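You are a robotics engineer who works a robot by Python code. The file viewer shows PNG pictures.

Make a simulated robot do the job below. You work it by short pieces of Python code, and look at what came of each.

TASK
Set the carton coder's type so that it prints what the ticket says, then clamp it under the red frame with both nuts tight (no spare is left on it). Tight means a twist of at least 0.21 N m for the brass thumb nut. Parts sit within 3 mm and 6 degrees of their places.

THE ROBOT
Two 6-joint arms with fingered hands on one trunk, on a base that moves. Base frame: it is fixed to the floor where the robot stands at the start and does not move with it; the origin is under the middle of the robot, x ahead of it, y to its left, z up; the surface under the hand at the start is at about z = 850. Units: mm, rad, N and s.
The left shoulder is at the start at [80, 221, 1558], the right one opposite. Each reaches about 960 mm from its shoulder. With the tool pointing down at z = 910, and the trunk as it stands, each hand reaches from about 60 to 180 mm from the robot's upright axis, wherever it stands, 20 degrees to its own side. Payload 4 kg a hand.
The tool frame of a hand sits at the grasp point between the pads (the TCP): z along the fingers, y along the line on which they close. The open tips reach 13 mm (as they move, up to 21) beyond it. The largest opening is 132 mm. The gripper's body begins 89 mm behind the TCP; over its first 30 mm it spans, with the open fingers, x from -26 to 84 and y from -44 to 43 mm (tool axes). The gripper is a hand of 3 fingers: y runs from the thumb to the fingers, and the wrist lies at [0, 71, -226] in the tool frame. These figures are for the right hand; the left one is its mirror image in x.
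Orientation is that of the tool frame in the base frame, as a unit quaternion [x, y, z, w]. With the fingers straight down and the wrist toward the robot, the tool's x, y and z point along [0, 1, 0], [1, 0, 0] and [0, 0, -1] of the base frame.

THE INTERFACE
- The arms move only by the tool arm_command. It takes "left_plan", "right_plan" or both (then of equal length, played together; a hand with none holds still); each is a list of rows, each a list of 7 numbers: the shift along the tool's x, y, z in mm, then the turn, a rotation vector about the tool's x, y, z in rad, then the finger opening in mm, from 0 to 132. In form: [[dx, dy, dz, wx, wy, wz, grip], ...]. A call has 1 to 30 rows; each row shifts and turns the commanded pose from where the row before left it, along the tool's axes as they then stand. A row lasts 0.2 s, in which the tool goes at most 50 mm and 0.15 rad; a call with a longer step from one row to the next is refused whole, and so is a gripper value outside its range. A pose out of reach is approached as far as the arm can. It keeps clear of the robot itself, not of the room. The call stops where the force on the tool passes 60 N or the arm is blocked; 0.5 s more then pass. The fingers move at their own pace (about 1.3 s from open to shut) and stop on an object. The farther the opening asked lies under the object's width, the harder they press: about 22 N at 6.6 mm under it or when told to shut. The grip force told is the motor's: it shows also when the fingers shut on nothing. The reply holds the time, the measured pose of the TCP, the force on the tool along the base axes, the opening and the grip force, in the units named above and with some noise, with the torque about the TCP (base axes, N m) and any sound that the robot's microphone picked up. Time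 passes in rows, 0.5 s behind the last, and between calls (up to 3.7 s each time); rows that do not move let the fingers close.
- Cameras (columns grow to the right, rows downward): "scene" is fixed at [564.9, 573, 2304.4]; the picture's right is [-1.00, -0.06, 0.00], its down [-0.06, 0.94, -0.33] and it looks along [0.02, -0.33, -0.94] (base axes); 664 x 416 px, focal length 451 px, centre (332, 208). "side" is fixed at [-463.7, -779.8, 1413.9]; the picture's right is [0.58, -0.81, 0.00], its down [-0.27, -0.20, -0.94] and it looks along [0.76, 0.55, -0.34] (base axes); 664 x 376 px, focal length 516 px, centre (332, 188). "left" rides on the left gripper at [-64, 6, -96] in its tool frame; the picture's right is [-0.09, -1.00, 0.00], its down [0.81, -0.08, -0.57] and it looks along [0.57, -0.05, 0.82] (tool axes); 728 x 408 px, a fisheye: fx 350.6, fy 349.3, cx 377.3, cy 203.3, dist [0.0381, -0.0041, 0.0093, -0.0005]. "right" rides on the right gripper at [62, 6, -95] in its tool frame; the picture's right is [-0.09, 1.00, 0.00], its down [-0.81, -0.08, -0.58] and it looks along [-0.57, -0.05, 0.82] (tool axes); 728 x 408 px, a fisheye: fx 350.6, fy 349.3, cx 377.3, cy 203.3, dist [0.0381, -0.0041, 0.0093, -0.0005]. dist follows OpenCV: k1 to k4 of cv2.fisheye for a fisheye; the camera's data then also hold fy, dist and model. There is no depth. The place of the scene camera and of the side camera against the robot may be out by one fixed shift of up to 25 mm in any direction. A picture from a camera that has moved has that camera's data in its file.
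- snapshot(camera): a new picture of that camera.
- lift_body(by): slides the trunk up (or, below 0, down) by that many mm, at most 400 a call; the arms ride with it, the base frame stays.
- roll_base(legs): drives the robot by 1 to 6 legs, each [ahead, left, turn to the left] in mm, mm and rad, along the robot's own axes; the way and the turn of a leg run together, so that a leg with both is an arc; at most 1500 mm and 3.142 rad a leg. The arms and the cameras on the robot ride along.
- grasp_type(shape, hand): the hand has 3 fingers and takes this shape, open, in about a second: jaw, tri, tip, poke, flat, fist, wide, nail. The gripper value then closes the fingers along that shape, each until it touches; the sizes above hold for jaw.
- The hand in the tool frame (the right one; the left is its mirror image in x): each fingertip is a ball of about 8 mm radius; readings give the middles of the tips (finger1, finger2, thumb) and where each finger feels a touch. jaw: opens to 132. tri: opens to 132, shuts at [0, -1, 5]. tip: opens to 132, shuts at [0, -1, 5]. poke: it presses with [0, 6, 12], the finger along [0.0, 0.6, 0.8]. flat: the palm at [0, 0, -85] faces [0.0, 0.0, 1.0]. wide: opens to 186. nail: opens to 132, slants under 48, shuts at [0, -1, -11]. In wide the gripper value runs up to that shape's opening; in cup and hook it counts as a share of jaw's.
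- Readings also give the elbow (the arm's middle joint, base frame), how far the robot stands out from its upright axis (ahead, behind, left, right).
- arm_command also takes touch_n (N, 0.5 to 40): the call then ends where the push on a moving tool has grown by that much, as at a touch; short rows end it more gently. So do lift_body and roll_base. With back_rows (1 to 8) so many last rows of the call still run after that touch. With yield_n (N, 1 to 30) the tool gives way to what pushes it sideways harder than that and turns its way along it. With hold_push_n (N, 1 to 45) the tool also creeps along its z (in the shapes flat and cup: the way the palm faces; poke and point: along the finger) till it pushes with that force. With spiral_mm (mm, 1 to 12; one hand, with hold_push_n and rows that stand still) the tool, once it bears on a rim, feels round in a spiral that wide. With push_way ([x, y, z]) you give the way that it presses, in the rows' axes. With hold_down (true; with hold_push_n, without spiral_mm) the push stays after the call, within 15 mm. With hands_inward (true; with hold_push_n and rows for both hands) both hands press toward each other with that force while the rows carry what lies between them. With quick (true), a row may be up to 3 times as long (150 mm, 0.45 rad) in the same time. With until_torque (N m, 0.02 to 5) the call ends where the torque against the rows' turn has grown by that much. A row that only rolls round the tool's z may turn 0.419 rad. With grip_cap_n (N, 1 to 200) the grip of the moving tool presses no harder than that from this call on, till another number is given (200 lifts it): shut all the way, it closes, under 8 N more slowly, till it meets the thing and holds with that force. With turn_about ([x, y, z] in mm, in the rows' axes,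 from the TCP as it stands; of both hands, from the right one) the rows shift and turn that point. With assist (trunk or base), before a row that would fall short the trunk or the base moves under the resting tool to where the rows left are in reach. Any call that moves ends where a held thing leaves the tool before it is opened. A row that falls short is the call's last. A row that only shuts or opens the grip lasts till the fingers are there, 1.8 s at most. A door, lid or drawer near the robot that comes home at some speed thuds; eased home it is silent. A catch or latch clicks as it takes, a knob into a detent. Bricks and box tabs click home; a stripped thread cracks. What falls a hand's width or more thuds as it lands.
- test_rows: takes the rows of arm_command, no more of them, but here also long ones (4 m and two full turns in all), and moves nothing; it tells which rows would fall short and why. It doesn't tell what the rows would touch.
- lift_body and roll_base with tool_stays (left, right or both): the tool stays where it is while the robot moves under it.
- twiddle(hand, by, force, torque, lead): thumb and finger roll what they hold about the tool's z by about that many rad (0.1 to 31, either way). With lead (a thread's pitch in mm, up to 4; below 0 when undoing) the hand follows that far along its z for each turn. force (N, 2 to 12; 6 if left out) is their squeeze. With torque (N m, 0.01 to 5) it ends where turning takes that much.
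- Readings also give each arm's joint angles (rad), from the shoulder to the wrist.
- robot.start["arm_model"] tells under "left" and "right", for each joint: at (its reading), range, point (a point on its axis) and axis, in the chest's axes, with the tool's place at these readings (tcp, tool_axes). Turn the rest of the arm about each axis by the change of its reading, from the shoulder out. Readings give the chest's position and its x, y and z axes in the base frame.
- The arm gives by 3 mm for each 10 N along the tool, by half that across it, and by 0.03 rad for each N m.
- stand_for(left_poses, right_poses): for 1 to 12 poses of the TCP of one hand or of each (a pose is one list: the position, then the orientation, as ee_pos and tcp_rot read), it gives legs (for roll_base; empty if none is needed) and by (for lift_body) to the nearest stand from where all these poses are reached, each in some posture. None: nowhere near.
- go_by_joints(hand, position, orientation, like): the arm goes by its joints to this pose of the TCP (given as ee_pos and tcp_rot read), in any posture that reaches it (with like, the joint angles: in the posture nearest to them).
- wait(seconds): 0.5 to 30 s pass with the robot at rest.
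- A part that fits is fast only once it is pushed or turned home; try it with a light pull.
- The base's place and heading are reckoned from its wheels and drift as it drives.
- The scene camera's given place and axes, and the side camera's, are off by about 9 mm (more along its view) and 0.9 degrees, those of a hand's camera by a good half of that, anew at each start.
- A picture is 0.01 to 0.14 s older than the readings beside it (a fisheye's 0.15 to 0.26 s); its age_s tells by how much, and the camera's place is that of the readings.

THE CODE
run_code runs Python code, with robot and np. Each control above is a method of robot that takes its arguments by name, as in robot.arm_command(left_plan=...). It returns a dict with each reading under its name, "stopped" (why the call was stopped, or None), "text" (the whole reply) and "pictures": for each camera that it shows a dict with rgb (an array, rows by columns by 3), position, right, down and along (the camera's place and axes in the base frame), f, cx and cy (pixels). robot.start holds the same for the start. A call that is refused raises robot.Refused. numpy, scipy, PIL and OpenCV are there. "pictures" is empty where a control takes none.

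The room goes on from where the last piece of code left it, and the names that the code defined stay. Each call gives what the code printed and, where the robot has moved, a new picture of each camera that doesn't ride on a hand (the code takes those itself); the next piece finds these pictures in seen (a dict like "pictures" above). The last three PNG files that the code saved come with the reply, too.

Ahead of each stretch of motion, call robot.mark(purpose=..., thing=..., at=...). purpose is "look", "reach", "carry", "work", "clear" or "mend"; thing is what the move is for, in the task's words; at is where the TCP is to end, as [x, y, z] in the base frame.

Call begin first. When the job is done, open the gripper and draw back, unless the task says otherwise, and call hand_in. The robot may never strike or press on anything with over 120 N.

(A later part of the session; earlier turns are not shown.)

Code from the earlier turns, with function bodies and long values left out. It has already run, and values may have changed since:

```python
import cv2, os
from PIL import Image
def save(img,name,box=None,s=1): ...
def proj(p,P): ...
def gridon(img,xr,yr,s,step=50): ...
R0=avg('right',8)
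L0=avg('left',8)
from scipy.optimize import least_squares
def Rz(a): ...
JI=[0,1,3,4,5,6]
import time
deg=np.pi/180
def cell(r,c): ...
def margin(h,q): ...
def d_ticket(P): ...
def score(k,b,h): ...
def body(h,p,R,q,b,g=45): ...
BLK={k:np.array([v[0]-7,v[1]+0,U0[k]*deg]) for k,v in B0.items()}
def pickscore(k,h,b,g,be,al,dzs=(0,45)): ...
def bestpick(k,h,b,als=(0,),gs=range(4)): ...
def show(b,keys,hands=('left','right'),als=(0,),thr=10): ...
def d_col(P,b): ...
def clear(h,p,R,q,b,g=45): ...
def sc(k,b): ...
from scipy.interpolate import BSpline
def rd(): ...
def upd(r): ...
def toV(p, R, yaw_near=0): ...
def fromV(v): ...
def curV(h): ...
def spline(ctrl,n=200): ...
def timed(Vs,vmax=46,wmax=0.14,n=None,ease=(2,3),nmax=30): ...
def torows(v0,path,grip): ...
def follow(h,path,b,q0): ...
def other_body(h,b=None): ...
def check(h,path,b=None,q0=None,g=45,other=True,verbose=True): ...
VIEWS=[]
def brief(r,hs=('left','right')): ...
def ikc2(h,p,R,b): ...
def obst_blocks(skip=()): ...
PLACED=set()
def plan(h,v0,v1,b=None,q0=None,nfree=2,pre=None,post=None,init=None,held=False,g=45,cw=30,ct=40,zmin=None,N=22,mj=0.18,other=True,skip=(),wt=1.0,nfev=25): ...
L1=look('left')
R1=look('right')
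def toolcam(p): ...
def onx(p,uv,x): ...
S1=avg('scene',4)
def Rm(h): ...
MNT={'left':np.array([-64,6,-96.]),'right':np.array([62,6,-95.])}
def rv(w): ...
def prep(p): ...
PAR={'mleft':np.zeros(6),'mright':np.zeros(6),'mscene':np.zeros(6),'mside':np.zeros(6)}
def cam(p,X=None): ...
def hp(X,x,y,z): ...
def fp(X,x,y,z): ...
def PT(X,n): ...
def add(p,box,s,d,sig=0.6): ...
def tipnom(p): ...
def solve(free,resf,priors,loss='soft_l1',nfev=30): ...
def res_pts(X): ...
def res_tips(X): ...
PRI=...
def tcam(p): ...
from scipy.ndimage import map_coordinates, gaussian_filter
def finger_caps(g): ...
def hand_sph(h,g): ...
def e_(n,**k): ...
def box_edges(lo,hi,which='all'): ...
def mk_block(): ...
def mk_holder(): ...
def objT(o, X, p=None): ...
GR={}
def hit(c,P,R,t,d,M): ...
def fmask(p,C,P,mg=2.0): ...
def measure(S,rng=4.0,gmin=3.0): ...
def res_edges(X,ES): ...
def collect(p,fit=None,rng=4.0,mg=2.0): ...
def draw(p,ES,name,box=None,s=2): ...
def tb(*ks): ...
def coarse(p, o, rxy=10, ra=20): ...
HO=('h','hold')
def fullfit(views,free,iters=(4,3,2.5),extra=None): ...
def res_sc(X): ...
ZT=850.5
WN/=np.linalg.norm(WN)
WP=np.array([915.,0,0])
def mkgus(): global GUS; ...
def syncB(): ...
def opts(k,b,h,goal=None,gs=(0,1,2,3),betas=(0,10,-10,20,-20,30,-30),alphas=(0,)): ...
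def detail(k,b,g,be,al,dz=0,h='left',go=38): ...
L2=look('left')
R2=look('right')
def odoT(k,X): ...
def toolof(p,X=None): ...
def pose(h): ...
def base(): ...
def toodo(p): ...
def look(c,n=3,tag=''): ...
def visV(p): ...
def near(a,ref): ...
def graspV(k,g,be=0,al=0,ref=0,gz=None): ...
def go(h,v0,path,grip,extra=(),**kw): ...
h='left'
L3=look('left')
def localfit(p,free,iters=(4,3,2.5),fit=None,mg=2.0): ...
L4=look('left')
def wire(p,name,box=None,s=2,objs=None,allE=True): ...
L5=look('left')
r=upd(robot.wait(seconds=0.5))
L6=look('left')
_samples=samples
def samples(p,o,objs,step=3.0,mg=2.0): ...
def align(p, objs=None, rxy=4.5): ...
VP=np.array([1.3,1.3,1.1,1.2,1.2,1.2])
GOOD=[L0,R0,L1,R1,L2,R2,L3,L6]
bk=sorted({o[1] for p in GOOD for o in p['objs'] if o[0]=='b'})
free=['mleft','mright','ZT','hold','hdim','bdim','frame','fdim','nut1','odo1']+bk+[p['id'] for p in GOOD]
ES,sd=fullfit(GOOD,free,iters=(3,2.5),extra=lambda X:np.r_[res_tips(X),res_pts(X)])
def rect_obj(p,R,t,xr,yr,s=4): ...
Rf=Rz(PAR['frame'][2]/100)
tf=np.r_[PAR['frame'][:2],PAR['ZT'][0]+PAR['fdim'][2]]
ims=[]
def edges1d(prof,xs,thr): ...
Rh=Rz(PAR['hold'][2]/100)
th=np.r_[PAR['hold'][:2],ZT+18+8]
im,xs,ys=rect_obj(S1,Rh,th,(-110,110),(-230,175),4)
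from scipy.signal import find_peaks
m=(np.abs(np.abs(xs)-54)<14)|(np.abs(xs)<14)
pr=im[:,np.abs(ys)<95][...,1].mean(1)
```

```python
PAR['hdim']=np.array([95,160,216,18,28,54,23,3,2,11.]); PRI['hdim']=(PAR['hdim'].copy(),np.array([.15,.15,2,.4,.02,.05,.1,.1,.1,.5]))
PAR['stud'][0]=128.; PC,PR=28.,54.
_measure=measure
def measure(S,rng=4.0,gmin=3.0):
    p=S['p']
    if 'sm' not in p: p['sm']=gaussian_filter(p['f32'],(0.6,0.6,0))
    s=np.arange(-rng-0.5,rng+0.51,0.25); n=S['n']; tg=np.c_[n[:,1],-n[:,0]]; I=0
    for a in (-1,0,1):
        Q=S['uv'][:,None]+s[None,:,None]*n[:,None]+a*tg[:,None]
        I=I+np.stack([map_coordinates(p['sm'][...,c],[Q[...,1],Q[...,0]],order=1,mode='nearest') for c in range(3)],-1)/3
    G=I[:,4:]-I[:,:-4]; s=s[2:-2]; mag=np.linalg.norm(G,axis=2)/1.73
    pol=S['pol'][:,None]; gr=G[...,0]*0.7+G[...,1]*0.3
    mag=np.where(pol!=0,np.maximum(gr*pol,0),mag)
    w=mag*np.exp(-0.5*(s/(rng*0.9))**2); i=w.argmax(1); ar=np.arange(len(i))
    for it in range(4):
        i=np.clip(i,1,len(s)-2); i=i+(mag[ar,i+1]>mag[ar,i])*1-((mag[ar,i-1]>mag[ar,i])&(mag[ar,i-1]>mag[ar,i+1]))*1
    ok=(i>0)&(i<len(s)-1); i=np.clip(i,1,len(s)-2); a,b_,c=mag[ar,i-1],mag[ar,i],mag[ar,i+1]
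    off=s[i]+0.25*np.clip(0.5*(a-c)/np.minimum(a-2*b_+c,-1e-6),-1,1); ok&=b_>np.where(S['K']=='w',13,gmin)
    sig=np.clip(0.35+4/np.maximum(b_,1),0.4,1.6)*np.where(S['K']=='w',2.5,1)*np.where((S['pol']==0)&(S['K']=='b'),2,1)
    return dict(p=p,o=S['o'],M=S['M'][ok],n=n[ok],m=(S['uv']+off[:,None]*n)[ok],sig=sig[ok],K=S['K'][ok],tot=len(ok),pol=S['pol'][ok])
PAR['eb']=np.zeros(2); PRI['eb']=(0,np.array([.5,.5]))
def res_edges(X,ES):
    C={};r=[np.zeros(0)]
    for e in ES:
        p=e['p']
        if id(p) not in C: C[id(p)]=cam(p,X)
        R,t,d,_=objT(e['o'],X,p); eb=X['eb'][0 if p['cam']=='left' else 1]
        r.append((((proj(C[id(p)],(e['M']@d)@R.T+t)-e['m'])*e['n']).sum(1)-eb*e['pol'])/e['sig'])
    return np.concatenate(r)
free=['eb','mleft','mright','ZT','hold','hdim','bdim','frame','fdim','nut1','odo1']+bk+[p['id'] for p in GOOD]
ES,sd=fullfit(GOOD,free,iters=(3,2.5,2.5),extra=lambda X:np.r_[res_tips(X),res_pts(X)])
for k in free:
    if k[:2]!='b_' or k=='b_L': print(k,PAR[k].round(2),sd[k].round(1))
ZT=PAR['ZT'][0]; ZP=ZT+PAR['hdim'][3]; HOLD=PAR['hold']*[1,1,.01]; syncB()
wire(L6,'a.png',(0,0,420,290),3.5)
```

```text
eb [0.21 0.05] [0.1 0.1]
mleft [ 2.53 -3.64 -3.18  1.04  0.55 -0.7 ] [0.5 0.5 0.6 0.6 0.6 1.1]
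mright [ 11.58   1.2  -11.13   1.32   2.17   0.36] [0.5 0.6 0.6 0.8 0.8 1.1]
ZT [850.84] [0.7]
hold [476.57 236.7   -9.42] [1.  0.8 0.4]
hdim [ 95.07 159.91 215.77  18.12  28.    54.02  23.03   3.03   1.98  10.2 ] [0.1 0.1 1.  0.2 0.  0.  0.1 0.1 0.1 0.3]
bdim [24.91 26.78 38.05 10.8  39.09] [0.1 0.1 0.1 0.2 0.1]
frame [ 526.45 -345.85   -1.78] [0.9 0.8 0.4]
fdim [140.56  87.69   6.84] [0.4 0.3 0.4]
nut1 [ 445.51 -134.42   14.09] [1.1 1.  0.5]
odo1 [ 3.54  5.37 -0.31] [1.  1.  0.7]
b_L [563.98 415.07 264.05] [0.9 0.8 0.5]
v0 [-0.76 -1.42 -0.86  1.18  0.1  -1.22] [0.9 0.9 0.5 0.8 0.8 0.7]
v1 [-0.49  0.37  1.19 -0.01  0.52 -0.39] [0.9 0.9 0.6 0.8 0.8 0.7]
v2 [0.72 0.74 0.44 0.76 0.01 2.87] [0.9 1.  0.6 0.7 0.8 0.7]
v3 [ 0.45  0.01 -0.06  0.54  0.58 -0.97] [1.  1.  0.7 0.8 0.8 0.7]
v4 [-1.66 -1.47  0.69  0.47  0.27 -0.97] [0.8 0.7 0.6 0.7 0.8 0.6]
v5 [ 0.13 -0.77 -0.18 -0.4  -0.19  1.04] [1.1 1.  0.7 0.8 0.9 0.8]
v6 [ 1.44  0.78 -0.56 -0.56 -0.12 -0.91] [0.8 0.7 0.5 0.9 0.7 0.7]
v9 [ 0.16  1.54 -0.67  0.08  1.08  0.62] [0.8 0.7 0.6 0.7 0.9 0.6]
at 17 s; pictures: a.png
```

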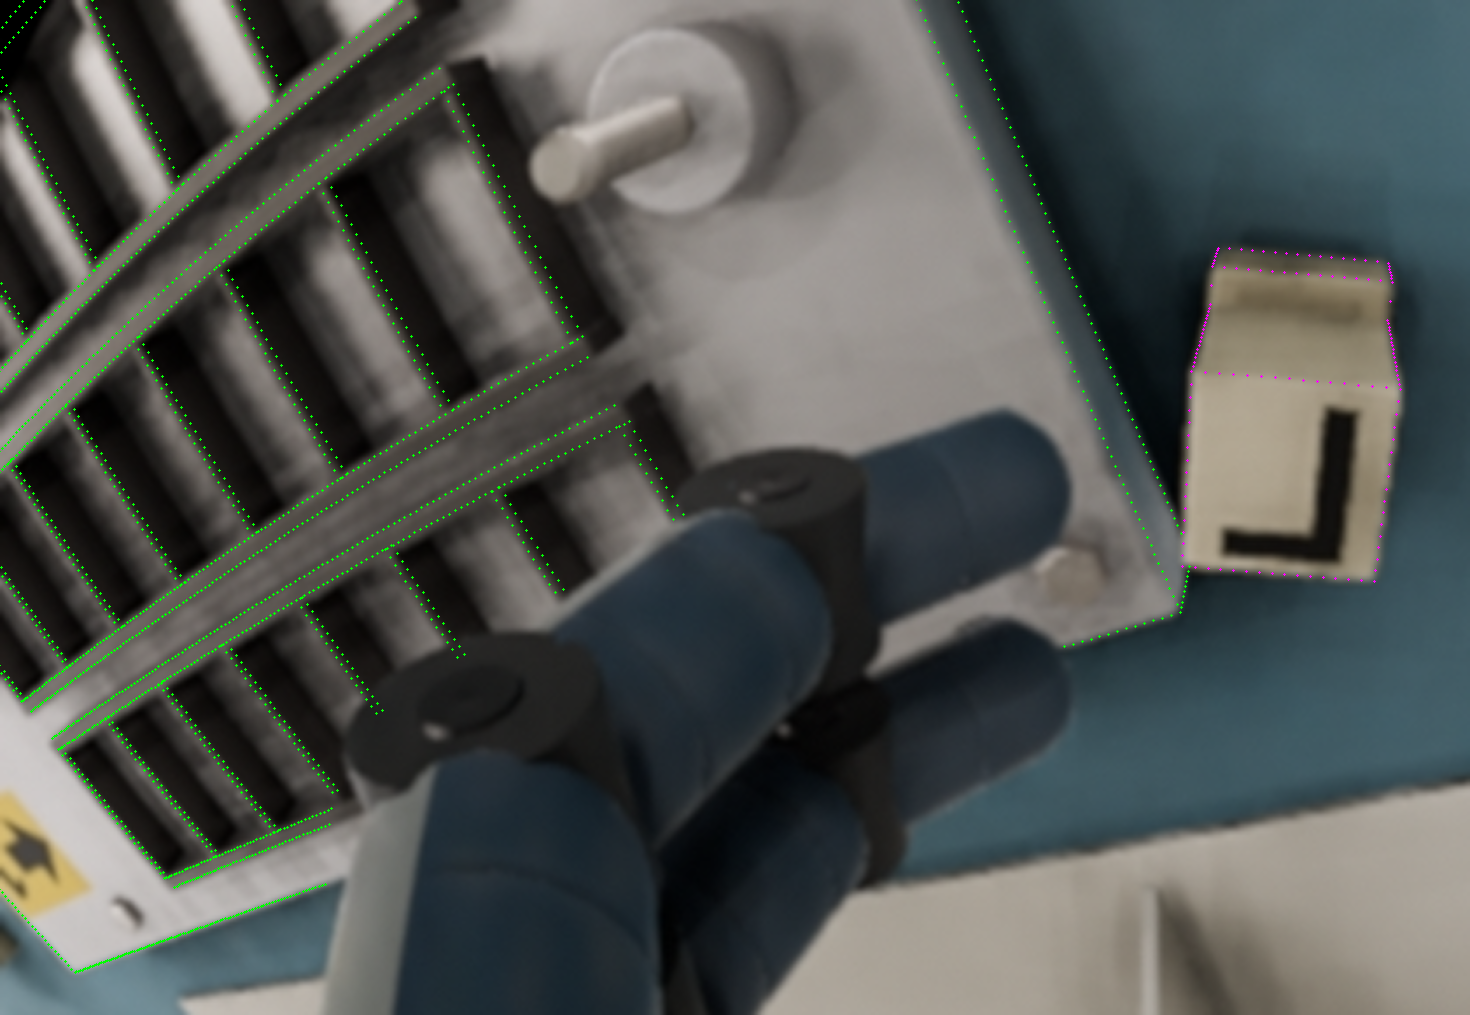

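```python
v0=visV(L6); vg=graspV('L',1,ref=v0[3]); print(v0,vg)
path=timed(spline([v0,vg+[0,0,20,0,0,0],vg]),vmax=22)
robot.mark(purpose='reach',thing='type block L',at=toodo(vg))
r=go(h,v0,path,42,extra=[[0,0,0,0,0,0,12]],grip_cap_n=12); brief(r,[h]); print(r['left_fingertips'])
L7=look('left'); save(L7['rgb'],'a.png',(230,40,530,280),4.5)
```

```text
[ 5.62471816e+02  4.16164479e+02  9.30274491e+02 -2.07056974e+00
  1.81390400e-03  9.69948113e-04] [563.68737005 414.54484896 888.83831752  -2.0718547    0.
   0.        ]
t 19.3 stopped None chest [262.2, 199.6, 1583.2] base [262.9, 201.1, -0.004]
  left [564.1 412.9 888.7] [-118.8    0.4   -0.4] F [-0.9, 0.2, 1.6] M [-0.04, 0.0, 0.0] w 23.0 gf 11.8 q [-0.374, -0.445, 0.0, 1.791, -0.714, -1.314, -1.513]
   {'left_touch': [[-11.9, 13.0, 4.3], [11.7, 12.8, 5.5], [-0.1, -12.3, 2.8]], "left joints allow a turn about the tool's z of": [0.873, -1.396]}
[[-12.3, 18.4, 5.3], [12.7, 18.2, 5.2], [-0.3, -18.9, 2.6]]
at 19 s; pictures: scene, side, a.png
```

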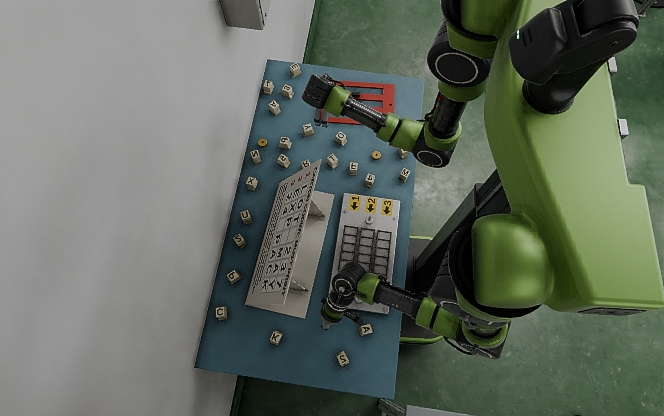

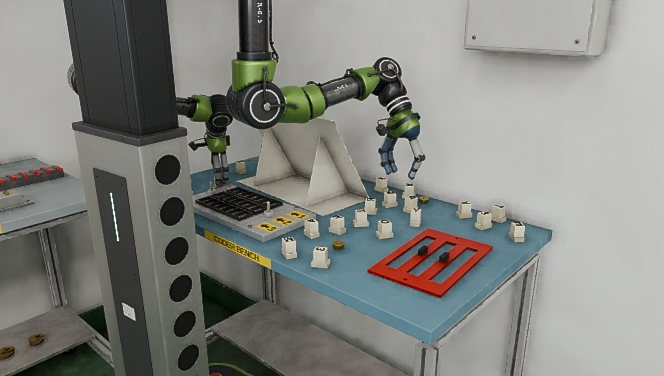

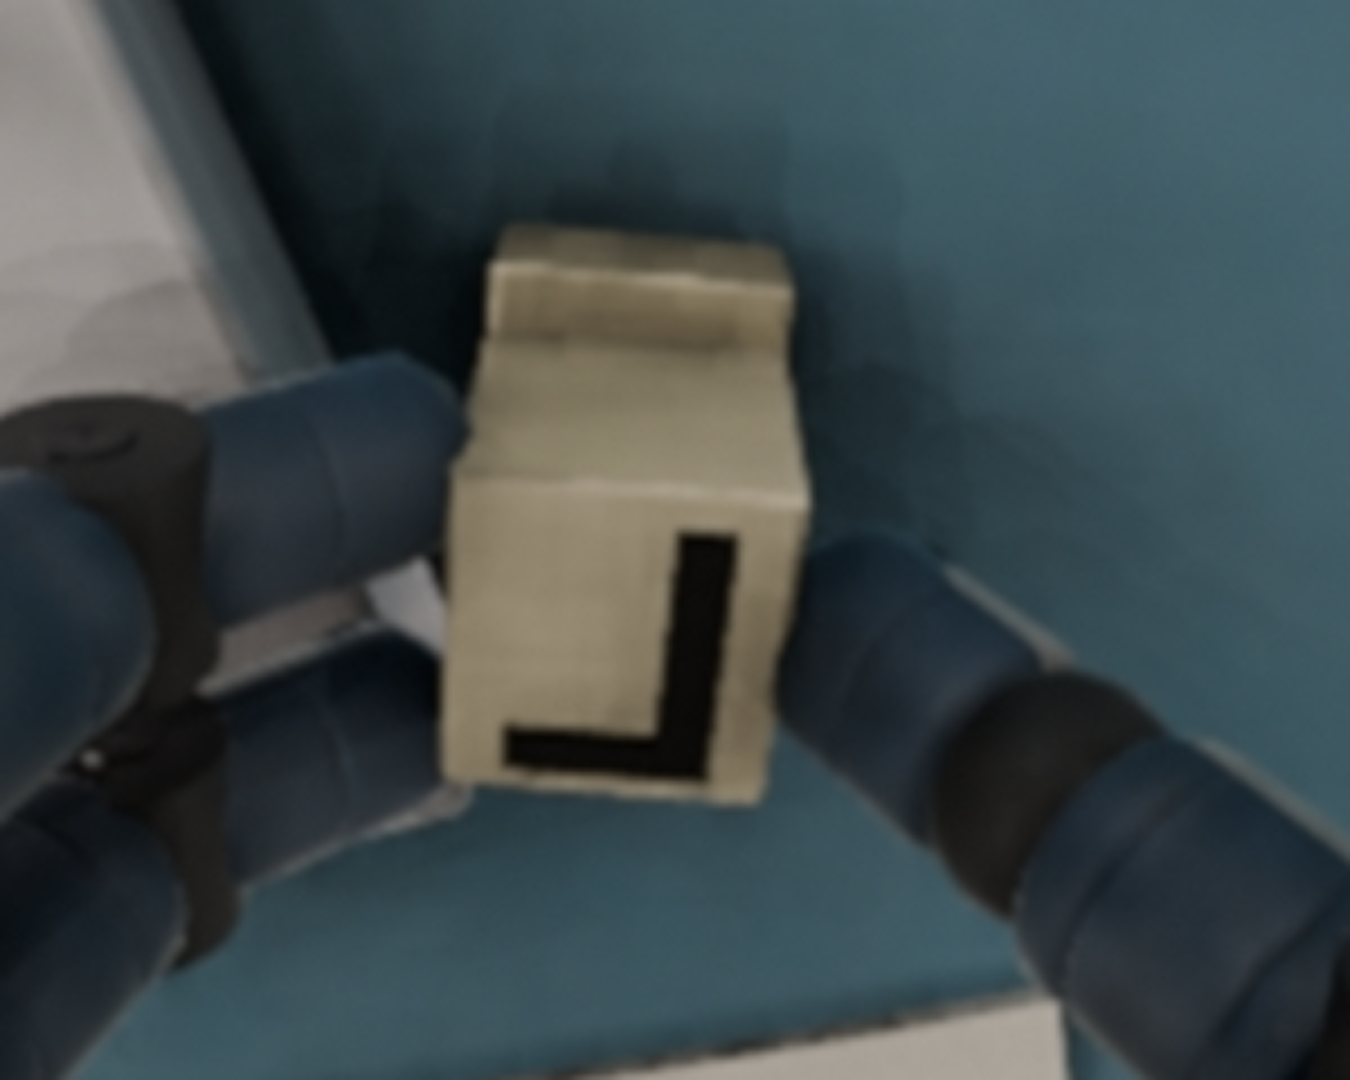

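```python
def fmask(p,C,P,mg=2.0):
    if p['cam'] not in MNT: return np.zeros(len(P),bool)
    t,R=toolof(p); S=finger_caps(p['open']); Q=S[:,:3]@R.T+t-C['position']; D=P-C['position']; L=np.linalg.norm(D,axis=1); D=D/L[:,None]
    s=D@Q.T; d2=(Q*Q).sum(1)[None]-s*s
    if mg<0:
        rr=S[:,3]-1.0; return ((d2<rr**2)&(s-np.sqrt(np.maximum(rr**2-d2,0))<L[:,None]-1)).any(1)
    return ((d2<(S[:,3]+mg)**2)&(s<L[:,None]+S[:,3])).any(1)
def collect(p,fit=None,rng=4.0,mg=2.0):
    out=[]
    for o in (fit or p['objs']):
        S=samples(p,o,p['objs'],mg=-1 if o[0]=='g' else mg)
        if S is not None and len(S['uv'])>5: out.append(measure(S,rng))
    return out
def sethold(k,p,name):
    # in-hand pose from the block as it stood on the table
    t,R=toolof(p); Rb,tb_,_,_=objT(('b','b_'+k,0),PAR); GR[name]=R.T@Rb; PAR[name]=np.r_[R.T@(tb_+[0,0,30]-t),0,0,0]
    PRI[name]=(PAR[name].copy(),np.array([2,2,1.,3,3,4]))
L7['objs']=[HO]+tb('L'); PAR['b_Lpre']=PAR['b_L'].copy(); L6['objs']=[HO,('b','b_Lpre',0)]; L3['objs']=[HO,('b','b_Lpre',0)]+tb('K'); PRI['b_Lpre']=PRI['b_L']
PAR[L7['id']]=PAR[L6['id']].copy()
for rng in (4,3,2.5):
    ES=[measure(samples(L7,HO,L7['objs']),rng),measure(samples(L7,('b','b_L',0),L7['objs'],mg=-1),rng)]
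    solve(['b_L',L7['id']],lambda X:res_edges(X,ES)*0.6,PRI,nfev=8)
print(PAR['b_L'],PAR[L7['id']].round(1),visV(L7)); sethold('L',L7,'g_L'); print(PAR['g_L'].round(2),GR['g_L'].round(3)); draw(L7,ES,'a.png',(230,40,530,280),3)
def placeV(gname,r,c,dz,ref,flip=0):
    # tool pose that sets the held block upright, dz over the pocket floor
    q=PAR[gname]; Rl=rv(q[3:]/100)@GR[gname]; tl=q[:3]-Rl@np.array([0,0,30.])
    Rb=Rz(HOLD[2]+flip*np.pi); R=Rb@Rl.T; return toV(cell(r,c)+[0,0,dz]-R@tl,R,ref)
v0=visV(L7)
for ref in (85*deg,-275*deg):
    v1=placeV('g_L',1,1,18,ref)
    s=plan(h,v0,v1,pre=[0,0,55],post=[0,0,35],held=True,g=25,skip=('L',),nfree=2); path=timed(s); print(ref/deg); check(h,path,g=25)
    if ref>0: pathA=path
print(np.c_[pathA[:,:3],pathA[:,3:]/deg].round()[::2])
```

```text
[562.58152976 414.66834987 263.45038724] [-0.8  1.4  0.3 -1.4  0.6 -0.2] [ 5.62651395e+02  4.14592119e+02  8.88903384e+02 -2.07299217e+00
  6.17941074e-03 -1.01307244e-02]
[-0.15 -0.11  8.06  0.    0.    0.  ] [[-1.    -0.005  0.006]
 [-0.005  1.     0.01 ]
 [-0.006  0.01  -1.   ]]
85.0
left rows 29 joint margins [1.02 0.68 0.69 2.17 0.18 0.82] max dq [0.03 0.02 0.07 0.09 0.1  0.17] 
  clear wall/ticket/column/table/other [313.  58.  88.  -9. 159.] at [28 27  7 12 27] q end [-0.85 -0.27  0.    1.78  0.56 -1.07  2.18]
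-275.0
left rows 52 joint margins [ 0.18  0.65  0.59  2.16  0.12 -1.1 ] max dq [0.22 0.08 0.07 0.16 0.13 0.34] 
  clear wall/ticket/column/table/other [301.  45.  23.  40.  29.] at [ 4  4 19  0 37] q end [-0.85 -0.27  0.    1.78  0.56 -1.07 -4.1 ]
[[ 562.  414.  903. -117.    0.   -1.]
 [ 552.  407.  909. -104.    0.   -2.]
 [ 540.  399.  899.  -89.    0.   -4.]
 [ 528.  389.  885.  -73.    0.   -6.]
 [ 517.  379.  871.  -58.    0.   -8.]
 [ 505.  367.  860.  -42.    0.   -9.]
 [ 495.  352.  857.  -27.    0.   -9.]
 [ 486.  332.  864.  -11.    0.   -9.]
 [ 482.  307.  880.    4.    0.   -8.]
 [ 483.  278.  900.   20.    0.   -6.]
 [ 489.  248.  918.   35.    0.   -4.]
 [ 498.  217.  932.   51.    0.   -3.]
 [ 508.  186.  941.   66.    0.   -2.]
 [ 518.  158.  941.   80.    0.   -1.]
 [ 522.  148.  925.   85.    0.   -1.]]
at 19 s; pictures: a.png
```

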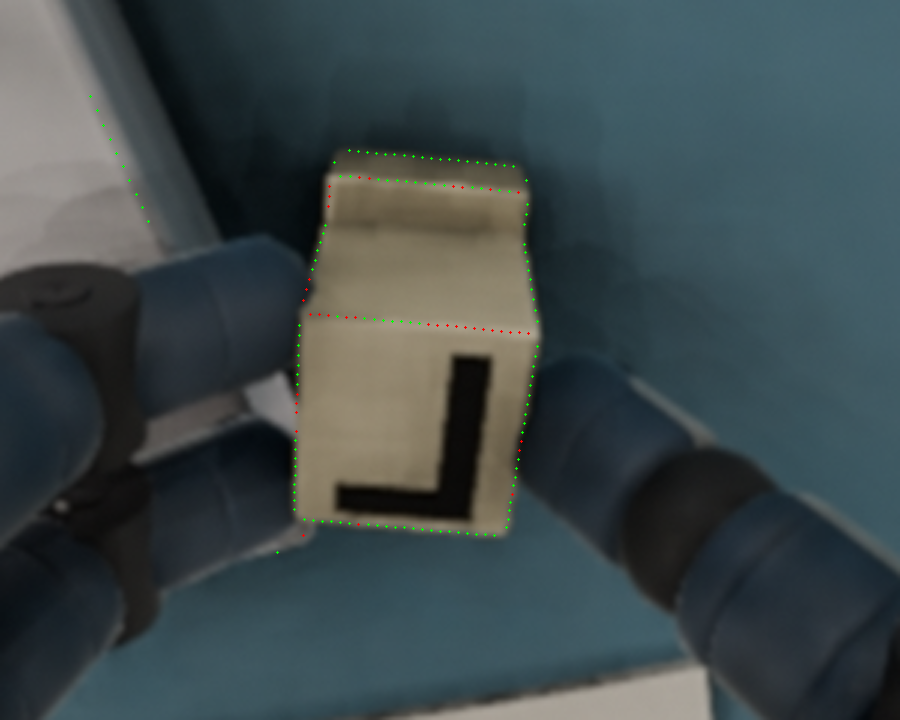

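```python
def sd_box(P,R,t,lo,hi):
    Q=(P-t)@R; d=np.maximum(lo-Q,Q-hi); return np.linalg.norm(np.maximum(d,0),axis=1)+np.minimum(d.max(1),0)
NUTS={'nut1':np.array([445.5,-134.4]),'nut2':np.array([838.,-160.])}
def boxes(skip=()):
    L=[]; W,Lb,Lf,hf,H=PAR['bdim']
    for k in BLK:
        if k in skip: continue
        q=PAR['b_'+k]; R=Rz(q[2]/100); t=np.array([q[0],q[1],ZP if k in PLACED else ZT])
        L+=[(k,R,t,np.array([-Lb/2,-W/2,0]),np.array([Lb/2,W/2,H])),(k,R,t,np.array([-Lf/2,-W/2,0]),np.array([Lf/2,W/2,hf]))]
    R=Rz(HOLD[2]); t=np.r_[HOLD[:2],ZP]
    L+=[('plate',R,t,np.array([-95,-216,-18.]),np.array([95,160,4.])),('walls',R,t,np.array([-77,-99,0.]),np.array([77,99,11.]))]
    for s in (-1,1): L+=[('stud',R,t,np.array([-4,s*128-4,0.]),np.array([4,s*128+4,40.])),('collar',R,t,np.array([-12,s*128-12,0.]),np.array([12,s*128+12,12.]))]
    for k,c in NUTS.items():
        if k not in skip: L.append((k,np.eye(3),np.r_[c,ZT],np.array([-14,-14,0.]),np.array([14,14,14.])))
    if 'frame' not in skip: L.append(('frame',Rz(PAR['frame'][2]/100),np.r_[PAR['frame'][:2],ZT],np.array([-141,-88,0.]),np.array([141,88,26.])))
    return L
def lowcheck(h,v0,path,g,gname=None,skip=(),sub=3,verbose=True):
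    V=np.vstack([v0,path]); V=np.array([np.interp(np.arange(0,len(V)-1+1e-6,1/sub),np.arange(len(V)),V[:,i]) for i in range(6)]).T
    S=np.vstack([finger_caps(g),hand_sph(h,g)[27:]]); B=boxes(skip); out={}
    if gname:
        q=PAR[gname]; Rl=rv(q[3:]/100)@GR[gname]; tl=q[:3]-Rl@np.array([0,0,30.]); W,Lb,Lf,hf,H=PAR['bdim']
        Q=np.array([[a*Lf/2,b_*W/2,z] for a in np.linspace(-1,1,7) for b_ in np.linspace(-1,1,5) for z in (0,hf)])@Rl.T+tl
    for i,v in enumerate(V):
        p,R=fromV(v)
        for nm,P,r in [('hand',S[:,:3]@R.T+p,S[:,3])]+([('load',Q@R.T+p,0)] if gname else []):
            for k,Rb,t,lo,hi in B:
                if np.linalg.norm(t[:2]-p[:2])>330: continue
                d=(sd_box(P,Rb,t,lo,hi)-r).min()
                if d<out.get((nm,k),(12,))[0]: out[nm,k]=(round(float(d),1),round(i/sub,1))
    if verbose: print('  near:',out)
    return out
def plan(h,v0,v1,b=None,q0=None,nfree=2,pre=None,post=None,init=None,held=False,g=45,cw=30,ct=40,N=24,mj=0.18,other=True,skip=(),wt=1.0,nfev=25,floor=None,k0=3.,k1=2.):
    b=b or base(); q0=np.array(rd()[h+'_joint angles'] if q0 is None else q0); floor=floor or ZP+54
    head=[v0]+([v0+np.r_[pre,0,0,0]] if pre is not None else []); tail=([v1+np.r_[post,0,0,0]] if post is not None else [])+[v1]
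    x0=np.array(init if init is not None else [head[-1]+(tail[0]-head[-1])*t+[0,0,20,0,0,0] for t in np.linspace(0,1,nfree+2)[1:-1]],float); nfree=len(x0)
    sc_=np.array([1,1,1,330,330,330.]); OB=other_body(h,b) if other else None
    nc=len(head)+nfree+len(tail); k=min(3,nc-1); T=np.linspace(0,1,N); T=0.6*T+0.4*(1-np.cos(np.pi*T))/2
    Bm=BSpline(np.r_[np.zeros(k),np.linspace(0,1,nc-k+1),np.ones(k)],np.eye(nc),k)(T)
    def ctrl(x): return np.vstack([head,x.reshape(-1,6)/sc_,tail])
    def terms(v,q):
        p,R=fromV(v); so,viol=ikc2(h,p,R,b)
        for s_ in so:
            for i in (4,6): s_[i]+=2*np.pi*np.round((q[i]-s_[i])/(2*np.pi))
        q2=min(so,key=lambda s_:np.abs(s_-q).sum()); m=margin(h,q2); m[2]=min(m[2],q2[3]-0.33)
        P,r=body(h,p,R,q2,b,g)
        if held is True: P=np.vstack([P,p+[0,0,-8],p+[0,0,-20]]); r=np.r_[r,20,21]
        elif held is not False: P=np.vstack([P,held[:,:3]@R.T+p]); r=np.r_[r,held[:,3]]
        c=np.array([((WP-P)@WN-r).min(),(d_ticket(P)-r).min(),(d_col(P,b)-r).min(),(np.linalg.norm(P[::2,None]-OB[0][None,::2],axis=2)-r[::2,None]-OB[1][None,::2]).min() if other else 999,(P[:,2]-r).min()])
        return q2,np.r_[m*150,abs(q2[5])*100,c],viol
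    want=np.r_[np.full(6,mj*150),20,cw,ct,25,70,floor]
    _,t0_,_=terms(v0,q0); q=q0
    for v in Bm@ctrl((x0*sc_).ravel()): q,t1_,_=terms(v,q)
    t1_[:6]=np.maximum(t1_[:6],10)
    def f(x):
        C=ctrl(x); V=Bm@C; q=q0; r=[]
        for t,v in zip(T,V):
            q2,tt,viol=terms(v,q)
            w=np.minimum(want,np.minimum(t0_+t*150,t1_+(1-t)*150))
            d0=np.linalg.norm(v[:2]-v0[:2])+30*np.linalg.norm(v[3:]-v0[3:]); d1=np.linalg.norm(v[:2]-v1[:2])+30*np.linalg.norm(v[3:]-v1[3:])
            w[-1]=min(floor,t0_[-1]+k0*d0,t1_[-1]+k1*d1)
            r.append(np.r_[np.maximum(w-tt,0)*6,viol*6,np.maximum(np.abs(q2-q)[JI]-0.35,0)*200,v[4:]*(40 if held is not False else 15)*wt]); q=q2
        dV=np.diff(V,axis=0)*sc_*np.array([1,1,1,.6,1,1])/(np.diff(T)[:,None]*N)
        return np.r_[np.concatenate(r),dV.ravel()*1.0,np.diff(dV,axis=0).ravel()*1.5]
    s=least_squares(f,(x0*sc_).ravel(),x_scale=30,max_nfev=nfev,ftol=2e-3)
    return spline(ctrl(s.x))
def show_path(path,k=2): print(np.c_[path[:,:3],path[:,3:]/deg].round().astype(int)[list(range(0,len(path)-1,k))+[-1]].tolist())
v1=placeV('g_L',1,1,18,85*deg)
t0=time.time(); s=plan(h,v0,v1,pre=[0,0,75],post=[0,0,45],held=True,g=25,nfree=3); path=timed(s,wmax=0.145); check(h,path,g=25); lowcheck(h,v0,path,25,'g_L',skip=('L',)); show_path(path); print(time.time()-t0)
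```

```text
left rows 29 joint margins [1.02 0.5  0.39 2.16 0.17 0.81] max dq [0.08 0.04 0.1  0.08 0.12 0.23] 
  clear wall/ticket/column/table/other [313.  49.  91.  40. 153.] at [28 25  4  0 26] q end [-0.85 -0.27  0.    1.78  0.56 -1.07  2.18]
  near: {('hand', 'plate'): (3.3, 0.0), ('load', 'plate'): (6.0, 1.0), ('load', 'walls'): (7.0, 29.0)}
[[562, 414, 904, -118, 0, -1], [549, 408, 958, -108, 1, -5], [531, 398, 973, -92, 1, -10], [515, 387, 976, -77, 2, -14], [502, 373, 974, -61, 2, -18], [492, 357, 970, -45, 1, -21], [486, 338, 966, -29, 1, -22], [485, 315, 964, -12, 0, -21], [488, 289, 964, 4, 0, -19], [493, 262, 966, 19, 0, -15], [501, 233, 968, 35, 0, -11], [508, 206, 969, 51, 0, -7], [515, 178, 967, 67, 0, -4], [521, 155, 953, 81, 0, -1], [522, 148, 925, 85, 0, -1]]
7.540047883987427
at 19 s; pictures: none, as the robot has not moved
```

```python
def still(g,n=2): return [[0,0,0,0,0,0,g]]*n
def go_settle(h,v0,path,grip,**kw):
    g=float(np.broadcast_to(grip,(len(path),))[-1]); G=np.broadcast_to(grip,(len(path),))
    if len(path)>30:
        r=go(h,v0,path[:30],G[:30],**kw)
        if r['stopped']: return r
        return go_settle(h,path[29],path[30:],G[30:],**kw)
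    n=min(2,30-len(path)); r=go(h,v0,path,grip,extra=still(g,n),**kw)
    if n<1 and not r['stopped']: upd(robot.wait(seconds=0.5))
    return r
print(robot.test_rows(left_plan=torows(v0,path,12))['text'])
robot.mark(purpose='carry',thing='type block L',at=toodo(v1))
r=go_settle(h,v0,path,12); brief(r,[h]); print(v1[:3],v1[3:]/deg)
L8=look('left'); L8['objs']=[HO,('g','g_L')]
print(align(L8,[HO]))
q=PAR['g_L'].copy()
ES,sd=localfit(L8,['g_L',L8['id']]); print(PAR['g_L'].round(2),q.round(2),PAR[L8['id']].round(1),sd)
wire(L8,'a.png',None,2); draw(L8,ES,'b.png',(200,0,560,260),4)
```

```text
every row is in reach
left fingertips at the last pose, as now bent (base frame): [[534.0, 157.0, 920.0], [510.0, 160.0, 920.0], [519.0, 122.0, 922.0]]
t 25.6 stopped None chest [262.5, 199.1, 1583.2] base [262.9, 201.1, -0.004]
  left [523.7 145.3 924.1] [84.9  0.5 -1. ] F [0.2, -0.4, -1.6] M [-0.02, 0.03, -0.01] w 23.0 gf 12.3 q [-0.852, -0.251, 0.0, 1.758, 0.55, -1.07, 2.178]
   {'left_touch': [[-12.4, 12.9, 4.9], [11.9, 13.1, 4.7], [-0.3, -12.5, 2.8]], "left joints allow a turn about the tool's z of": [1.571, -0.524]}
[522.33500352 148.03984546 925.02756159] [84.88455826  0.35405416 -0.58044775]
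(array([0. , 3.5]), 20.3)
    ('h', 'hold') 354 / 456 median px 0.2 inl 0.97
    ('g', 'g_L') 126 / 153 median px 0.38 inl 0.84
[ 0.64  0.12  8.52 -2.32 -2.76  0.84] [-0.15 -0.11  8.06  0.    0.    0.  ] [ 0.7 -0.8  3.9 -0.4  2.3 -1. ] {'g_L': array([0.1914426 , 0.07639431, 0.31099279, 0.74662116, 0.56395154,
       0.72171141]), 'v11': array([0.08097709, 0.20236315, 0.2791953 , 0.28104692, 0.4814851 ,
       0.13704803])}
at 26 s; pictures: scene, side, a.png, b.png
```

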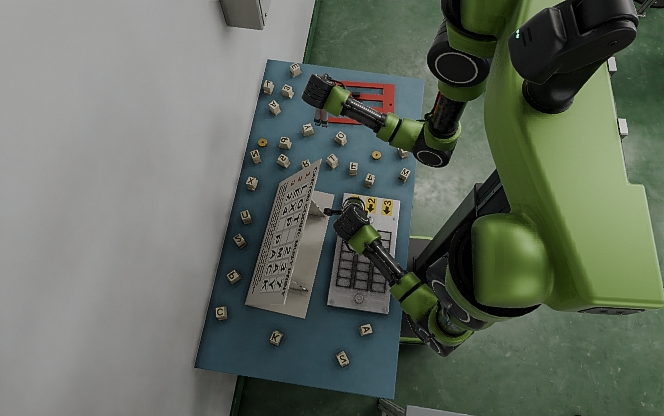

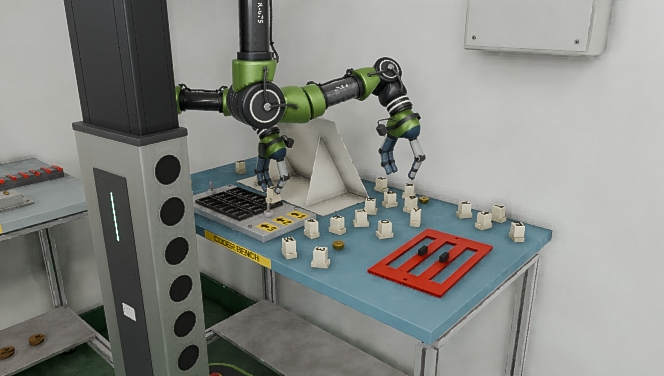

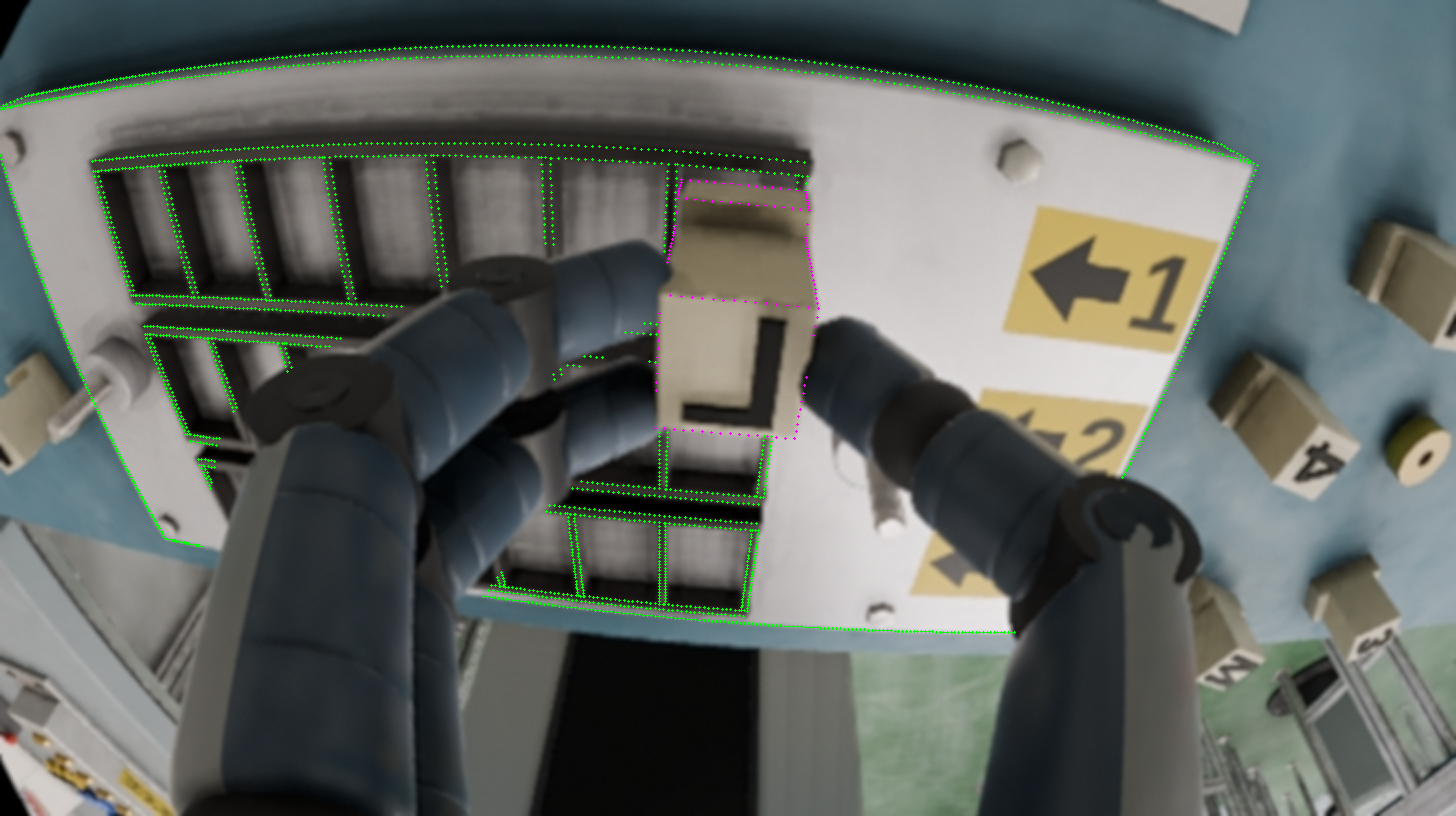

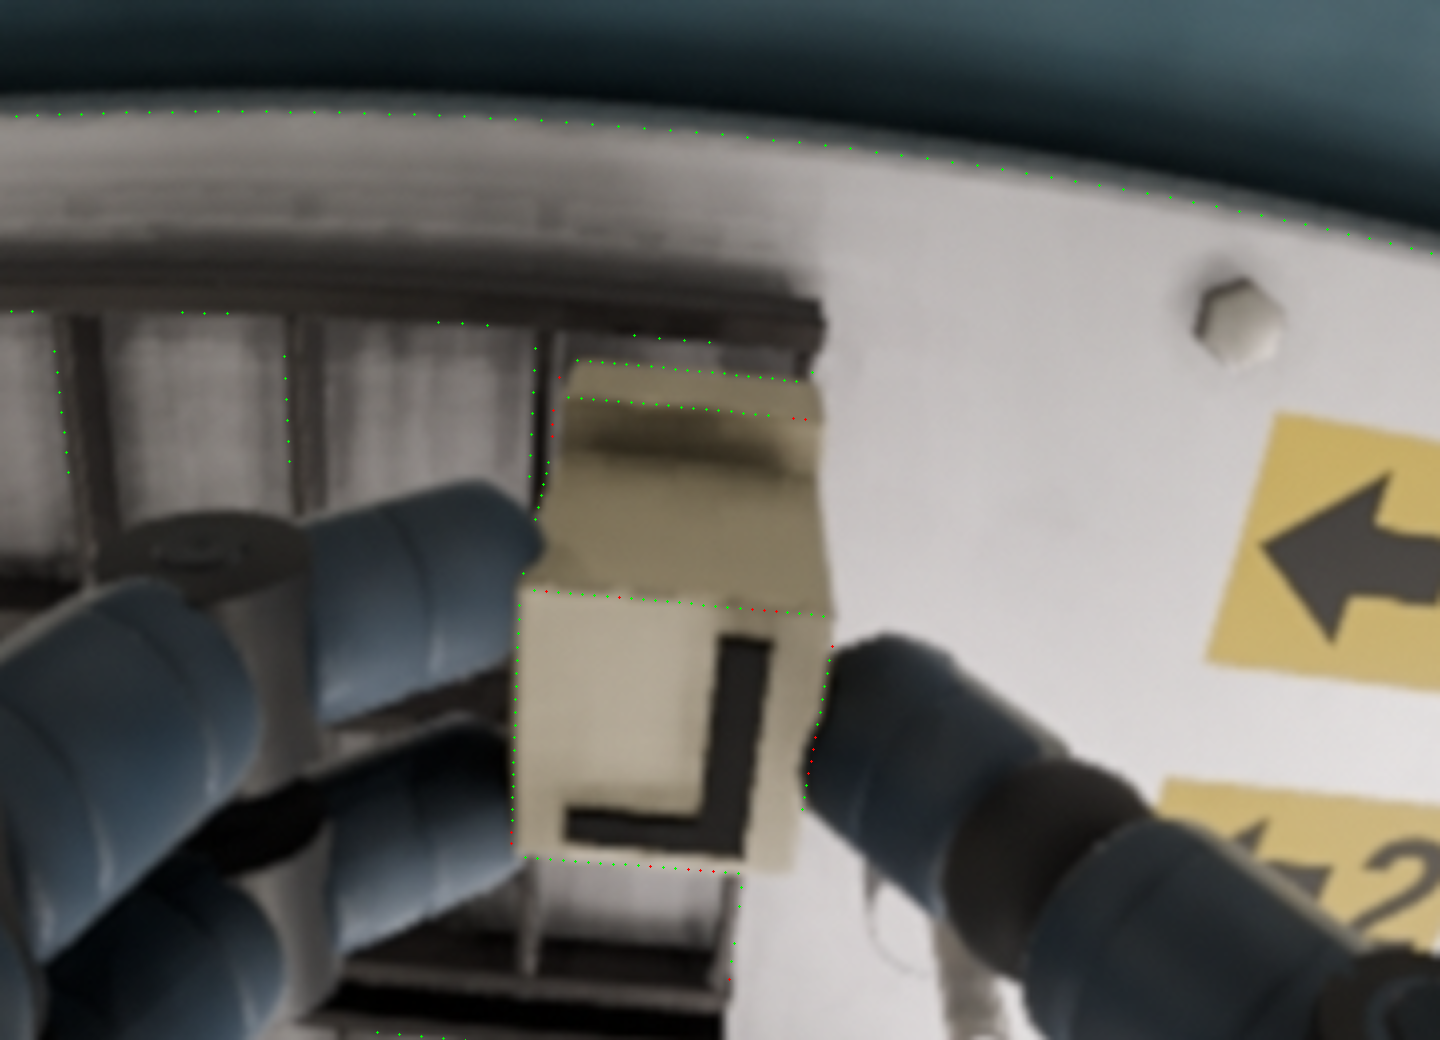

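```python
def measure(S,rng=4.0,gmin=3.0):
    p=S['p']
    if 'sm' not in p: p['sm']=gaussian_filter(p['f32'],(0.6,0.6,0))
    s=np.arange(-rng-0.5,rng+0.51,0.25); n=S['n']; tg=np.c_[n[:,1],-n[:,0]]; I=0
    for a in (-1,0,1):
        Q=S['uv'][:,None]+s[None,:,None]*n[:,None]+a*tg[:,None]
        I=I+np.stack([map_coordinates(p['sm'][...,c],[Q[...,1],Q[...,0]],order=1,mode='nearest') for c in range(3)],-1)/3
    G=I[:,4:]-I[:,:-4]; s=s[2:-2]; mag=np.linalg.norm(G,axis=2)/1.73
    pol=S['pol'][:,None]; gr=G[...,0]*0.7+G[...,1]*0.3; ye=(G[...,0]+G[...,1])/2-G[...,2]; isb=(S['K']=='b')[:,None]
    tot=np.sqrt(mag**2+(1.5*ye)**2)
    sel=np.where(pol!=0,np.where(isb,np.maximum(ye*pol,0)*2,np.maximum(gr*pol,0)),mag)
    mag=np.where(isb&(pol!=0),tot,sel)
    w=sel*np.exp(-0.5*(s/(rng*0.9))**2); i=w.argmax(1); ar=np.arange(len(i)); i0=i.copy()
    for it in range(4):
        i=np.clip(i,1,len(s)-2); i=i+(mag[ar,i+1]>mag[ar,i])*1-((mag[ar,i-1]>mag[ar,i])&(mag[ar,i-1]>mag[ar,i+1]))*1
    ok=(i>0)&(i<len(s)-1); i=np.clip(i,1,len(s)-2); a,b_,c=mag[ar,i-1],mag[ar,i],mag[ar,i+1]
    off=s[i]+0.25*np.clip(0.5*(a-c)/np.minimum(a-2*b_+c,-1e-6),-1,1); ok&=(sel[ar,i]>np.where(S['K']=='w',13,gmin))&(b_>=a)&(b_>=c)
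    sig=np.clip(0.35+4/np.maximum(b_,1),0.4,1.6)*np.where(S['K']=='w',2.0,1)*np.where((S['pol']==0)&(S['K']=='b'),2.5,1)
    return dict(p=p,o=S['o'],M=S['M'][ok],n=n[ok],m=(S['uv']+off[:,None]*n)[ok],sig=sig[ok],K=S['K'][ok],tot=len(ok),pol=(np.sign(gr[ar,i])*(S['pol']!=0))[ok])
PAR['b_Lg']=PAR['b_L'].copy(); PRI['b_Lg']=PRI['b_L']; L7['objs']=[HO,('b','b_Lg',0)]
PAR['g_L']=q.copy()
GOOD=[L0,R0,L1,R1,L2,R2,L3,L6,L7,L8]
def globalfit(views,iters=(3,2.5),show=()):
    bk=sorted({o[1] for p in views for o in p['objs'] if o[0]!='h'}); od=sorted({p['odo'] for p in views if p.get('odo')})
    free=['eb','mleft','mright','ZT','hold','hdim','bdim','frame','fdim','nut1']+od+bk+[p['id'] for p in views]
    ES,sd=fullfit(views,free,iters=iters,extra=lambda X:np.r_[res_tips(X),res_pts(X)])
    for k in free:
        if k[:2] not in ('b_','g_') or k in show: print(k,PAR[k].round(2),sd[k].round(1))
    sync(); return ES
def sync():
    global ZT,ZP,HOLD
    ZT=PAR['ZT'][0]; ZP=ZT+PAR['hdim'][3]; HOLD=PAR['hold']*[1,1,.01]; syncB()
ES=globalfit(GOOD,show=('g_L',))
draw(L8,ES,'b.png',(280,60,460,240),6)
```

```text
eb [0.23 0.07] [0.1 0.1]
mleft [ 1.99 -3.96 -3.58  1.06  1.13 -0.35] [0.4 0.4 0.5 0.5 0.5 0.9]
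mright [ 11.69   1.13 -11.28   1.3    2.15   0.28] [0.5 0.6 0.6 0.8 0.8 1.1]
ZT [850.54] [0.6]
hold [476.35 236.9   -9.51] [0.9 0.8 0.3]
hdim [ 94.99 159.84 214.79  17.94  28.    54.04  23.02   3.13   1.96  10.26] [0.1 0.1 0.4 0.2 0.  0.  0.1 0.1 0.1 0.2]
bdim [24.94 26.9  38.14 10.88 39.15] [0.1 0.1 0.1 0.2 0.1]
frame [ 526.34 -345.98   -1.76] [0.9 0.8 0.4]
fdim [140.76  87.83   6.99] [0.4 0.3 0.4]
nut1 [ 445.18 -134.18   14.14] [1.1 1.  0.5]
odo1 [ 3.33  5.49 -0.38] [0.9 0.9 0.6]
g_L [ 0.44 -0.39  8.3   0.82 -2.5  -0.01] [0.4 0.3 0.6 0.6 0.7 0.7]
v0 [-0.77 -1.27 -1.6   1.45 -0.38 -1.25] [0.9 0.9 0.5 0.7 0.7 0.7]
v1 [-0.47  0.48  1.2   0.01  0.5  -0.48] [0.9 0.9 0.6 0.8 0.8 0.7]
v2 [ 0.84  0.51 -0.62  1.29  0.4   3.14] [0.9 1.  0.5 0.6 0.7 0.7]
v3 [ 0.12 -0.21 -0.02  0.47  0.59 -0.85] [1.  1.  0.7 0.8 0.8 0.7]
v4 [-1.7  -1.57  0.57  0.94  0.05 -0.83] [0.8 0.6 0.5 0.7 0.8 0.5]
v5 [ 0.36 -0.74  0.01 -0.33 -0.22  1.04] [1.1 1.  0.7 0.8 0.9 0.8]
v6 [ 1.7   0.71 -0.8  -0.49 -0.04 -1.  ] [0.7 0.6 0.4 0.9 0.6 0.6]
v9 [ 0.1   1.19 -1.17  0.78  1.12  0.9 ] [0.6 0.6 0.5 0.6 0.8 0.5]
v10 [-0.63  1.05 -0.56 -1.05  1.39 -0.03] [0.7 0.6 0.5 0.6 0.9 0.6]
v11 [ 0.23 -0.54  3.01 -0.53  1.47 -0.87] [0.9 0.8 0.5 0.6 0.6 0.5]
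at 26 s; pictures: b.png
```

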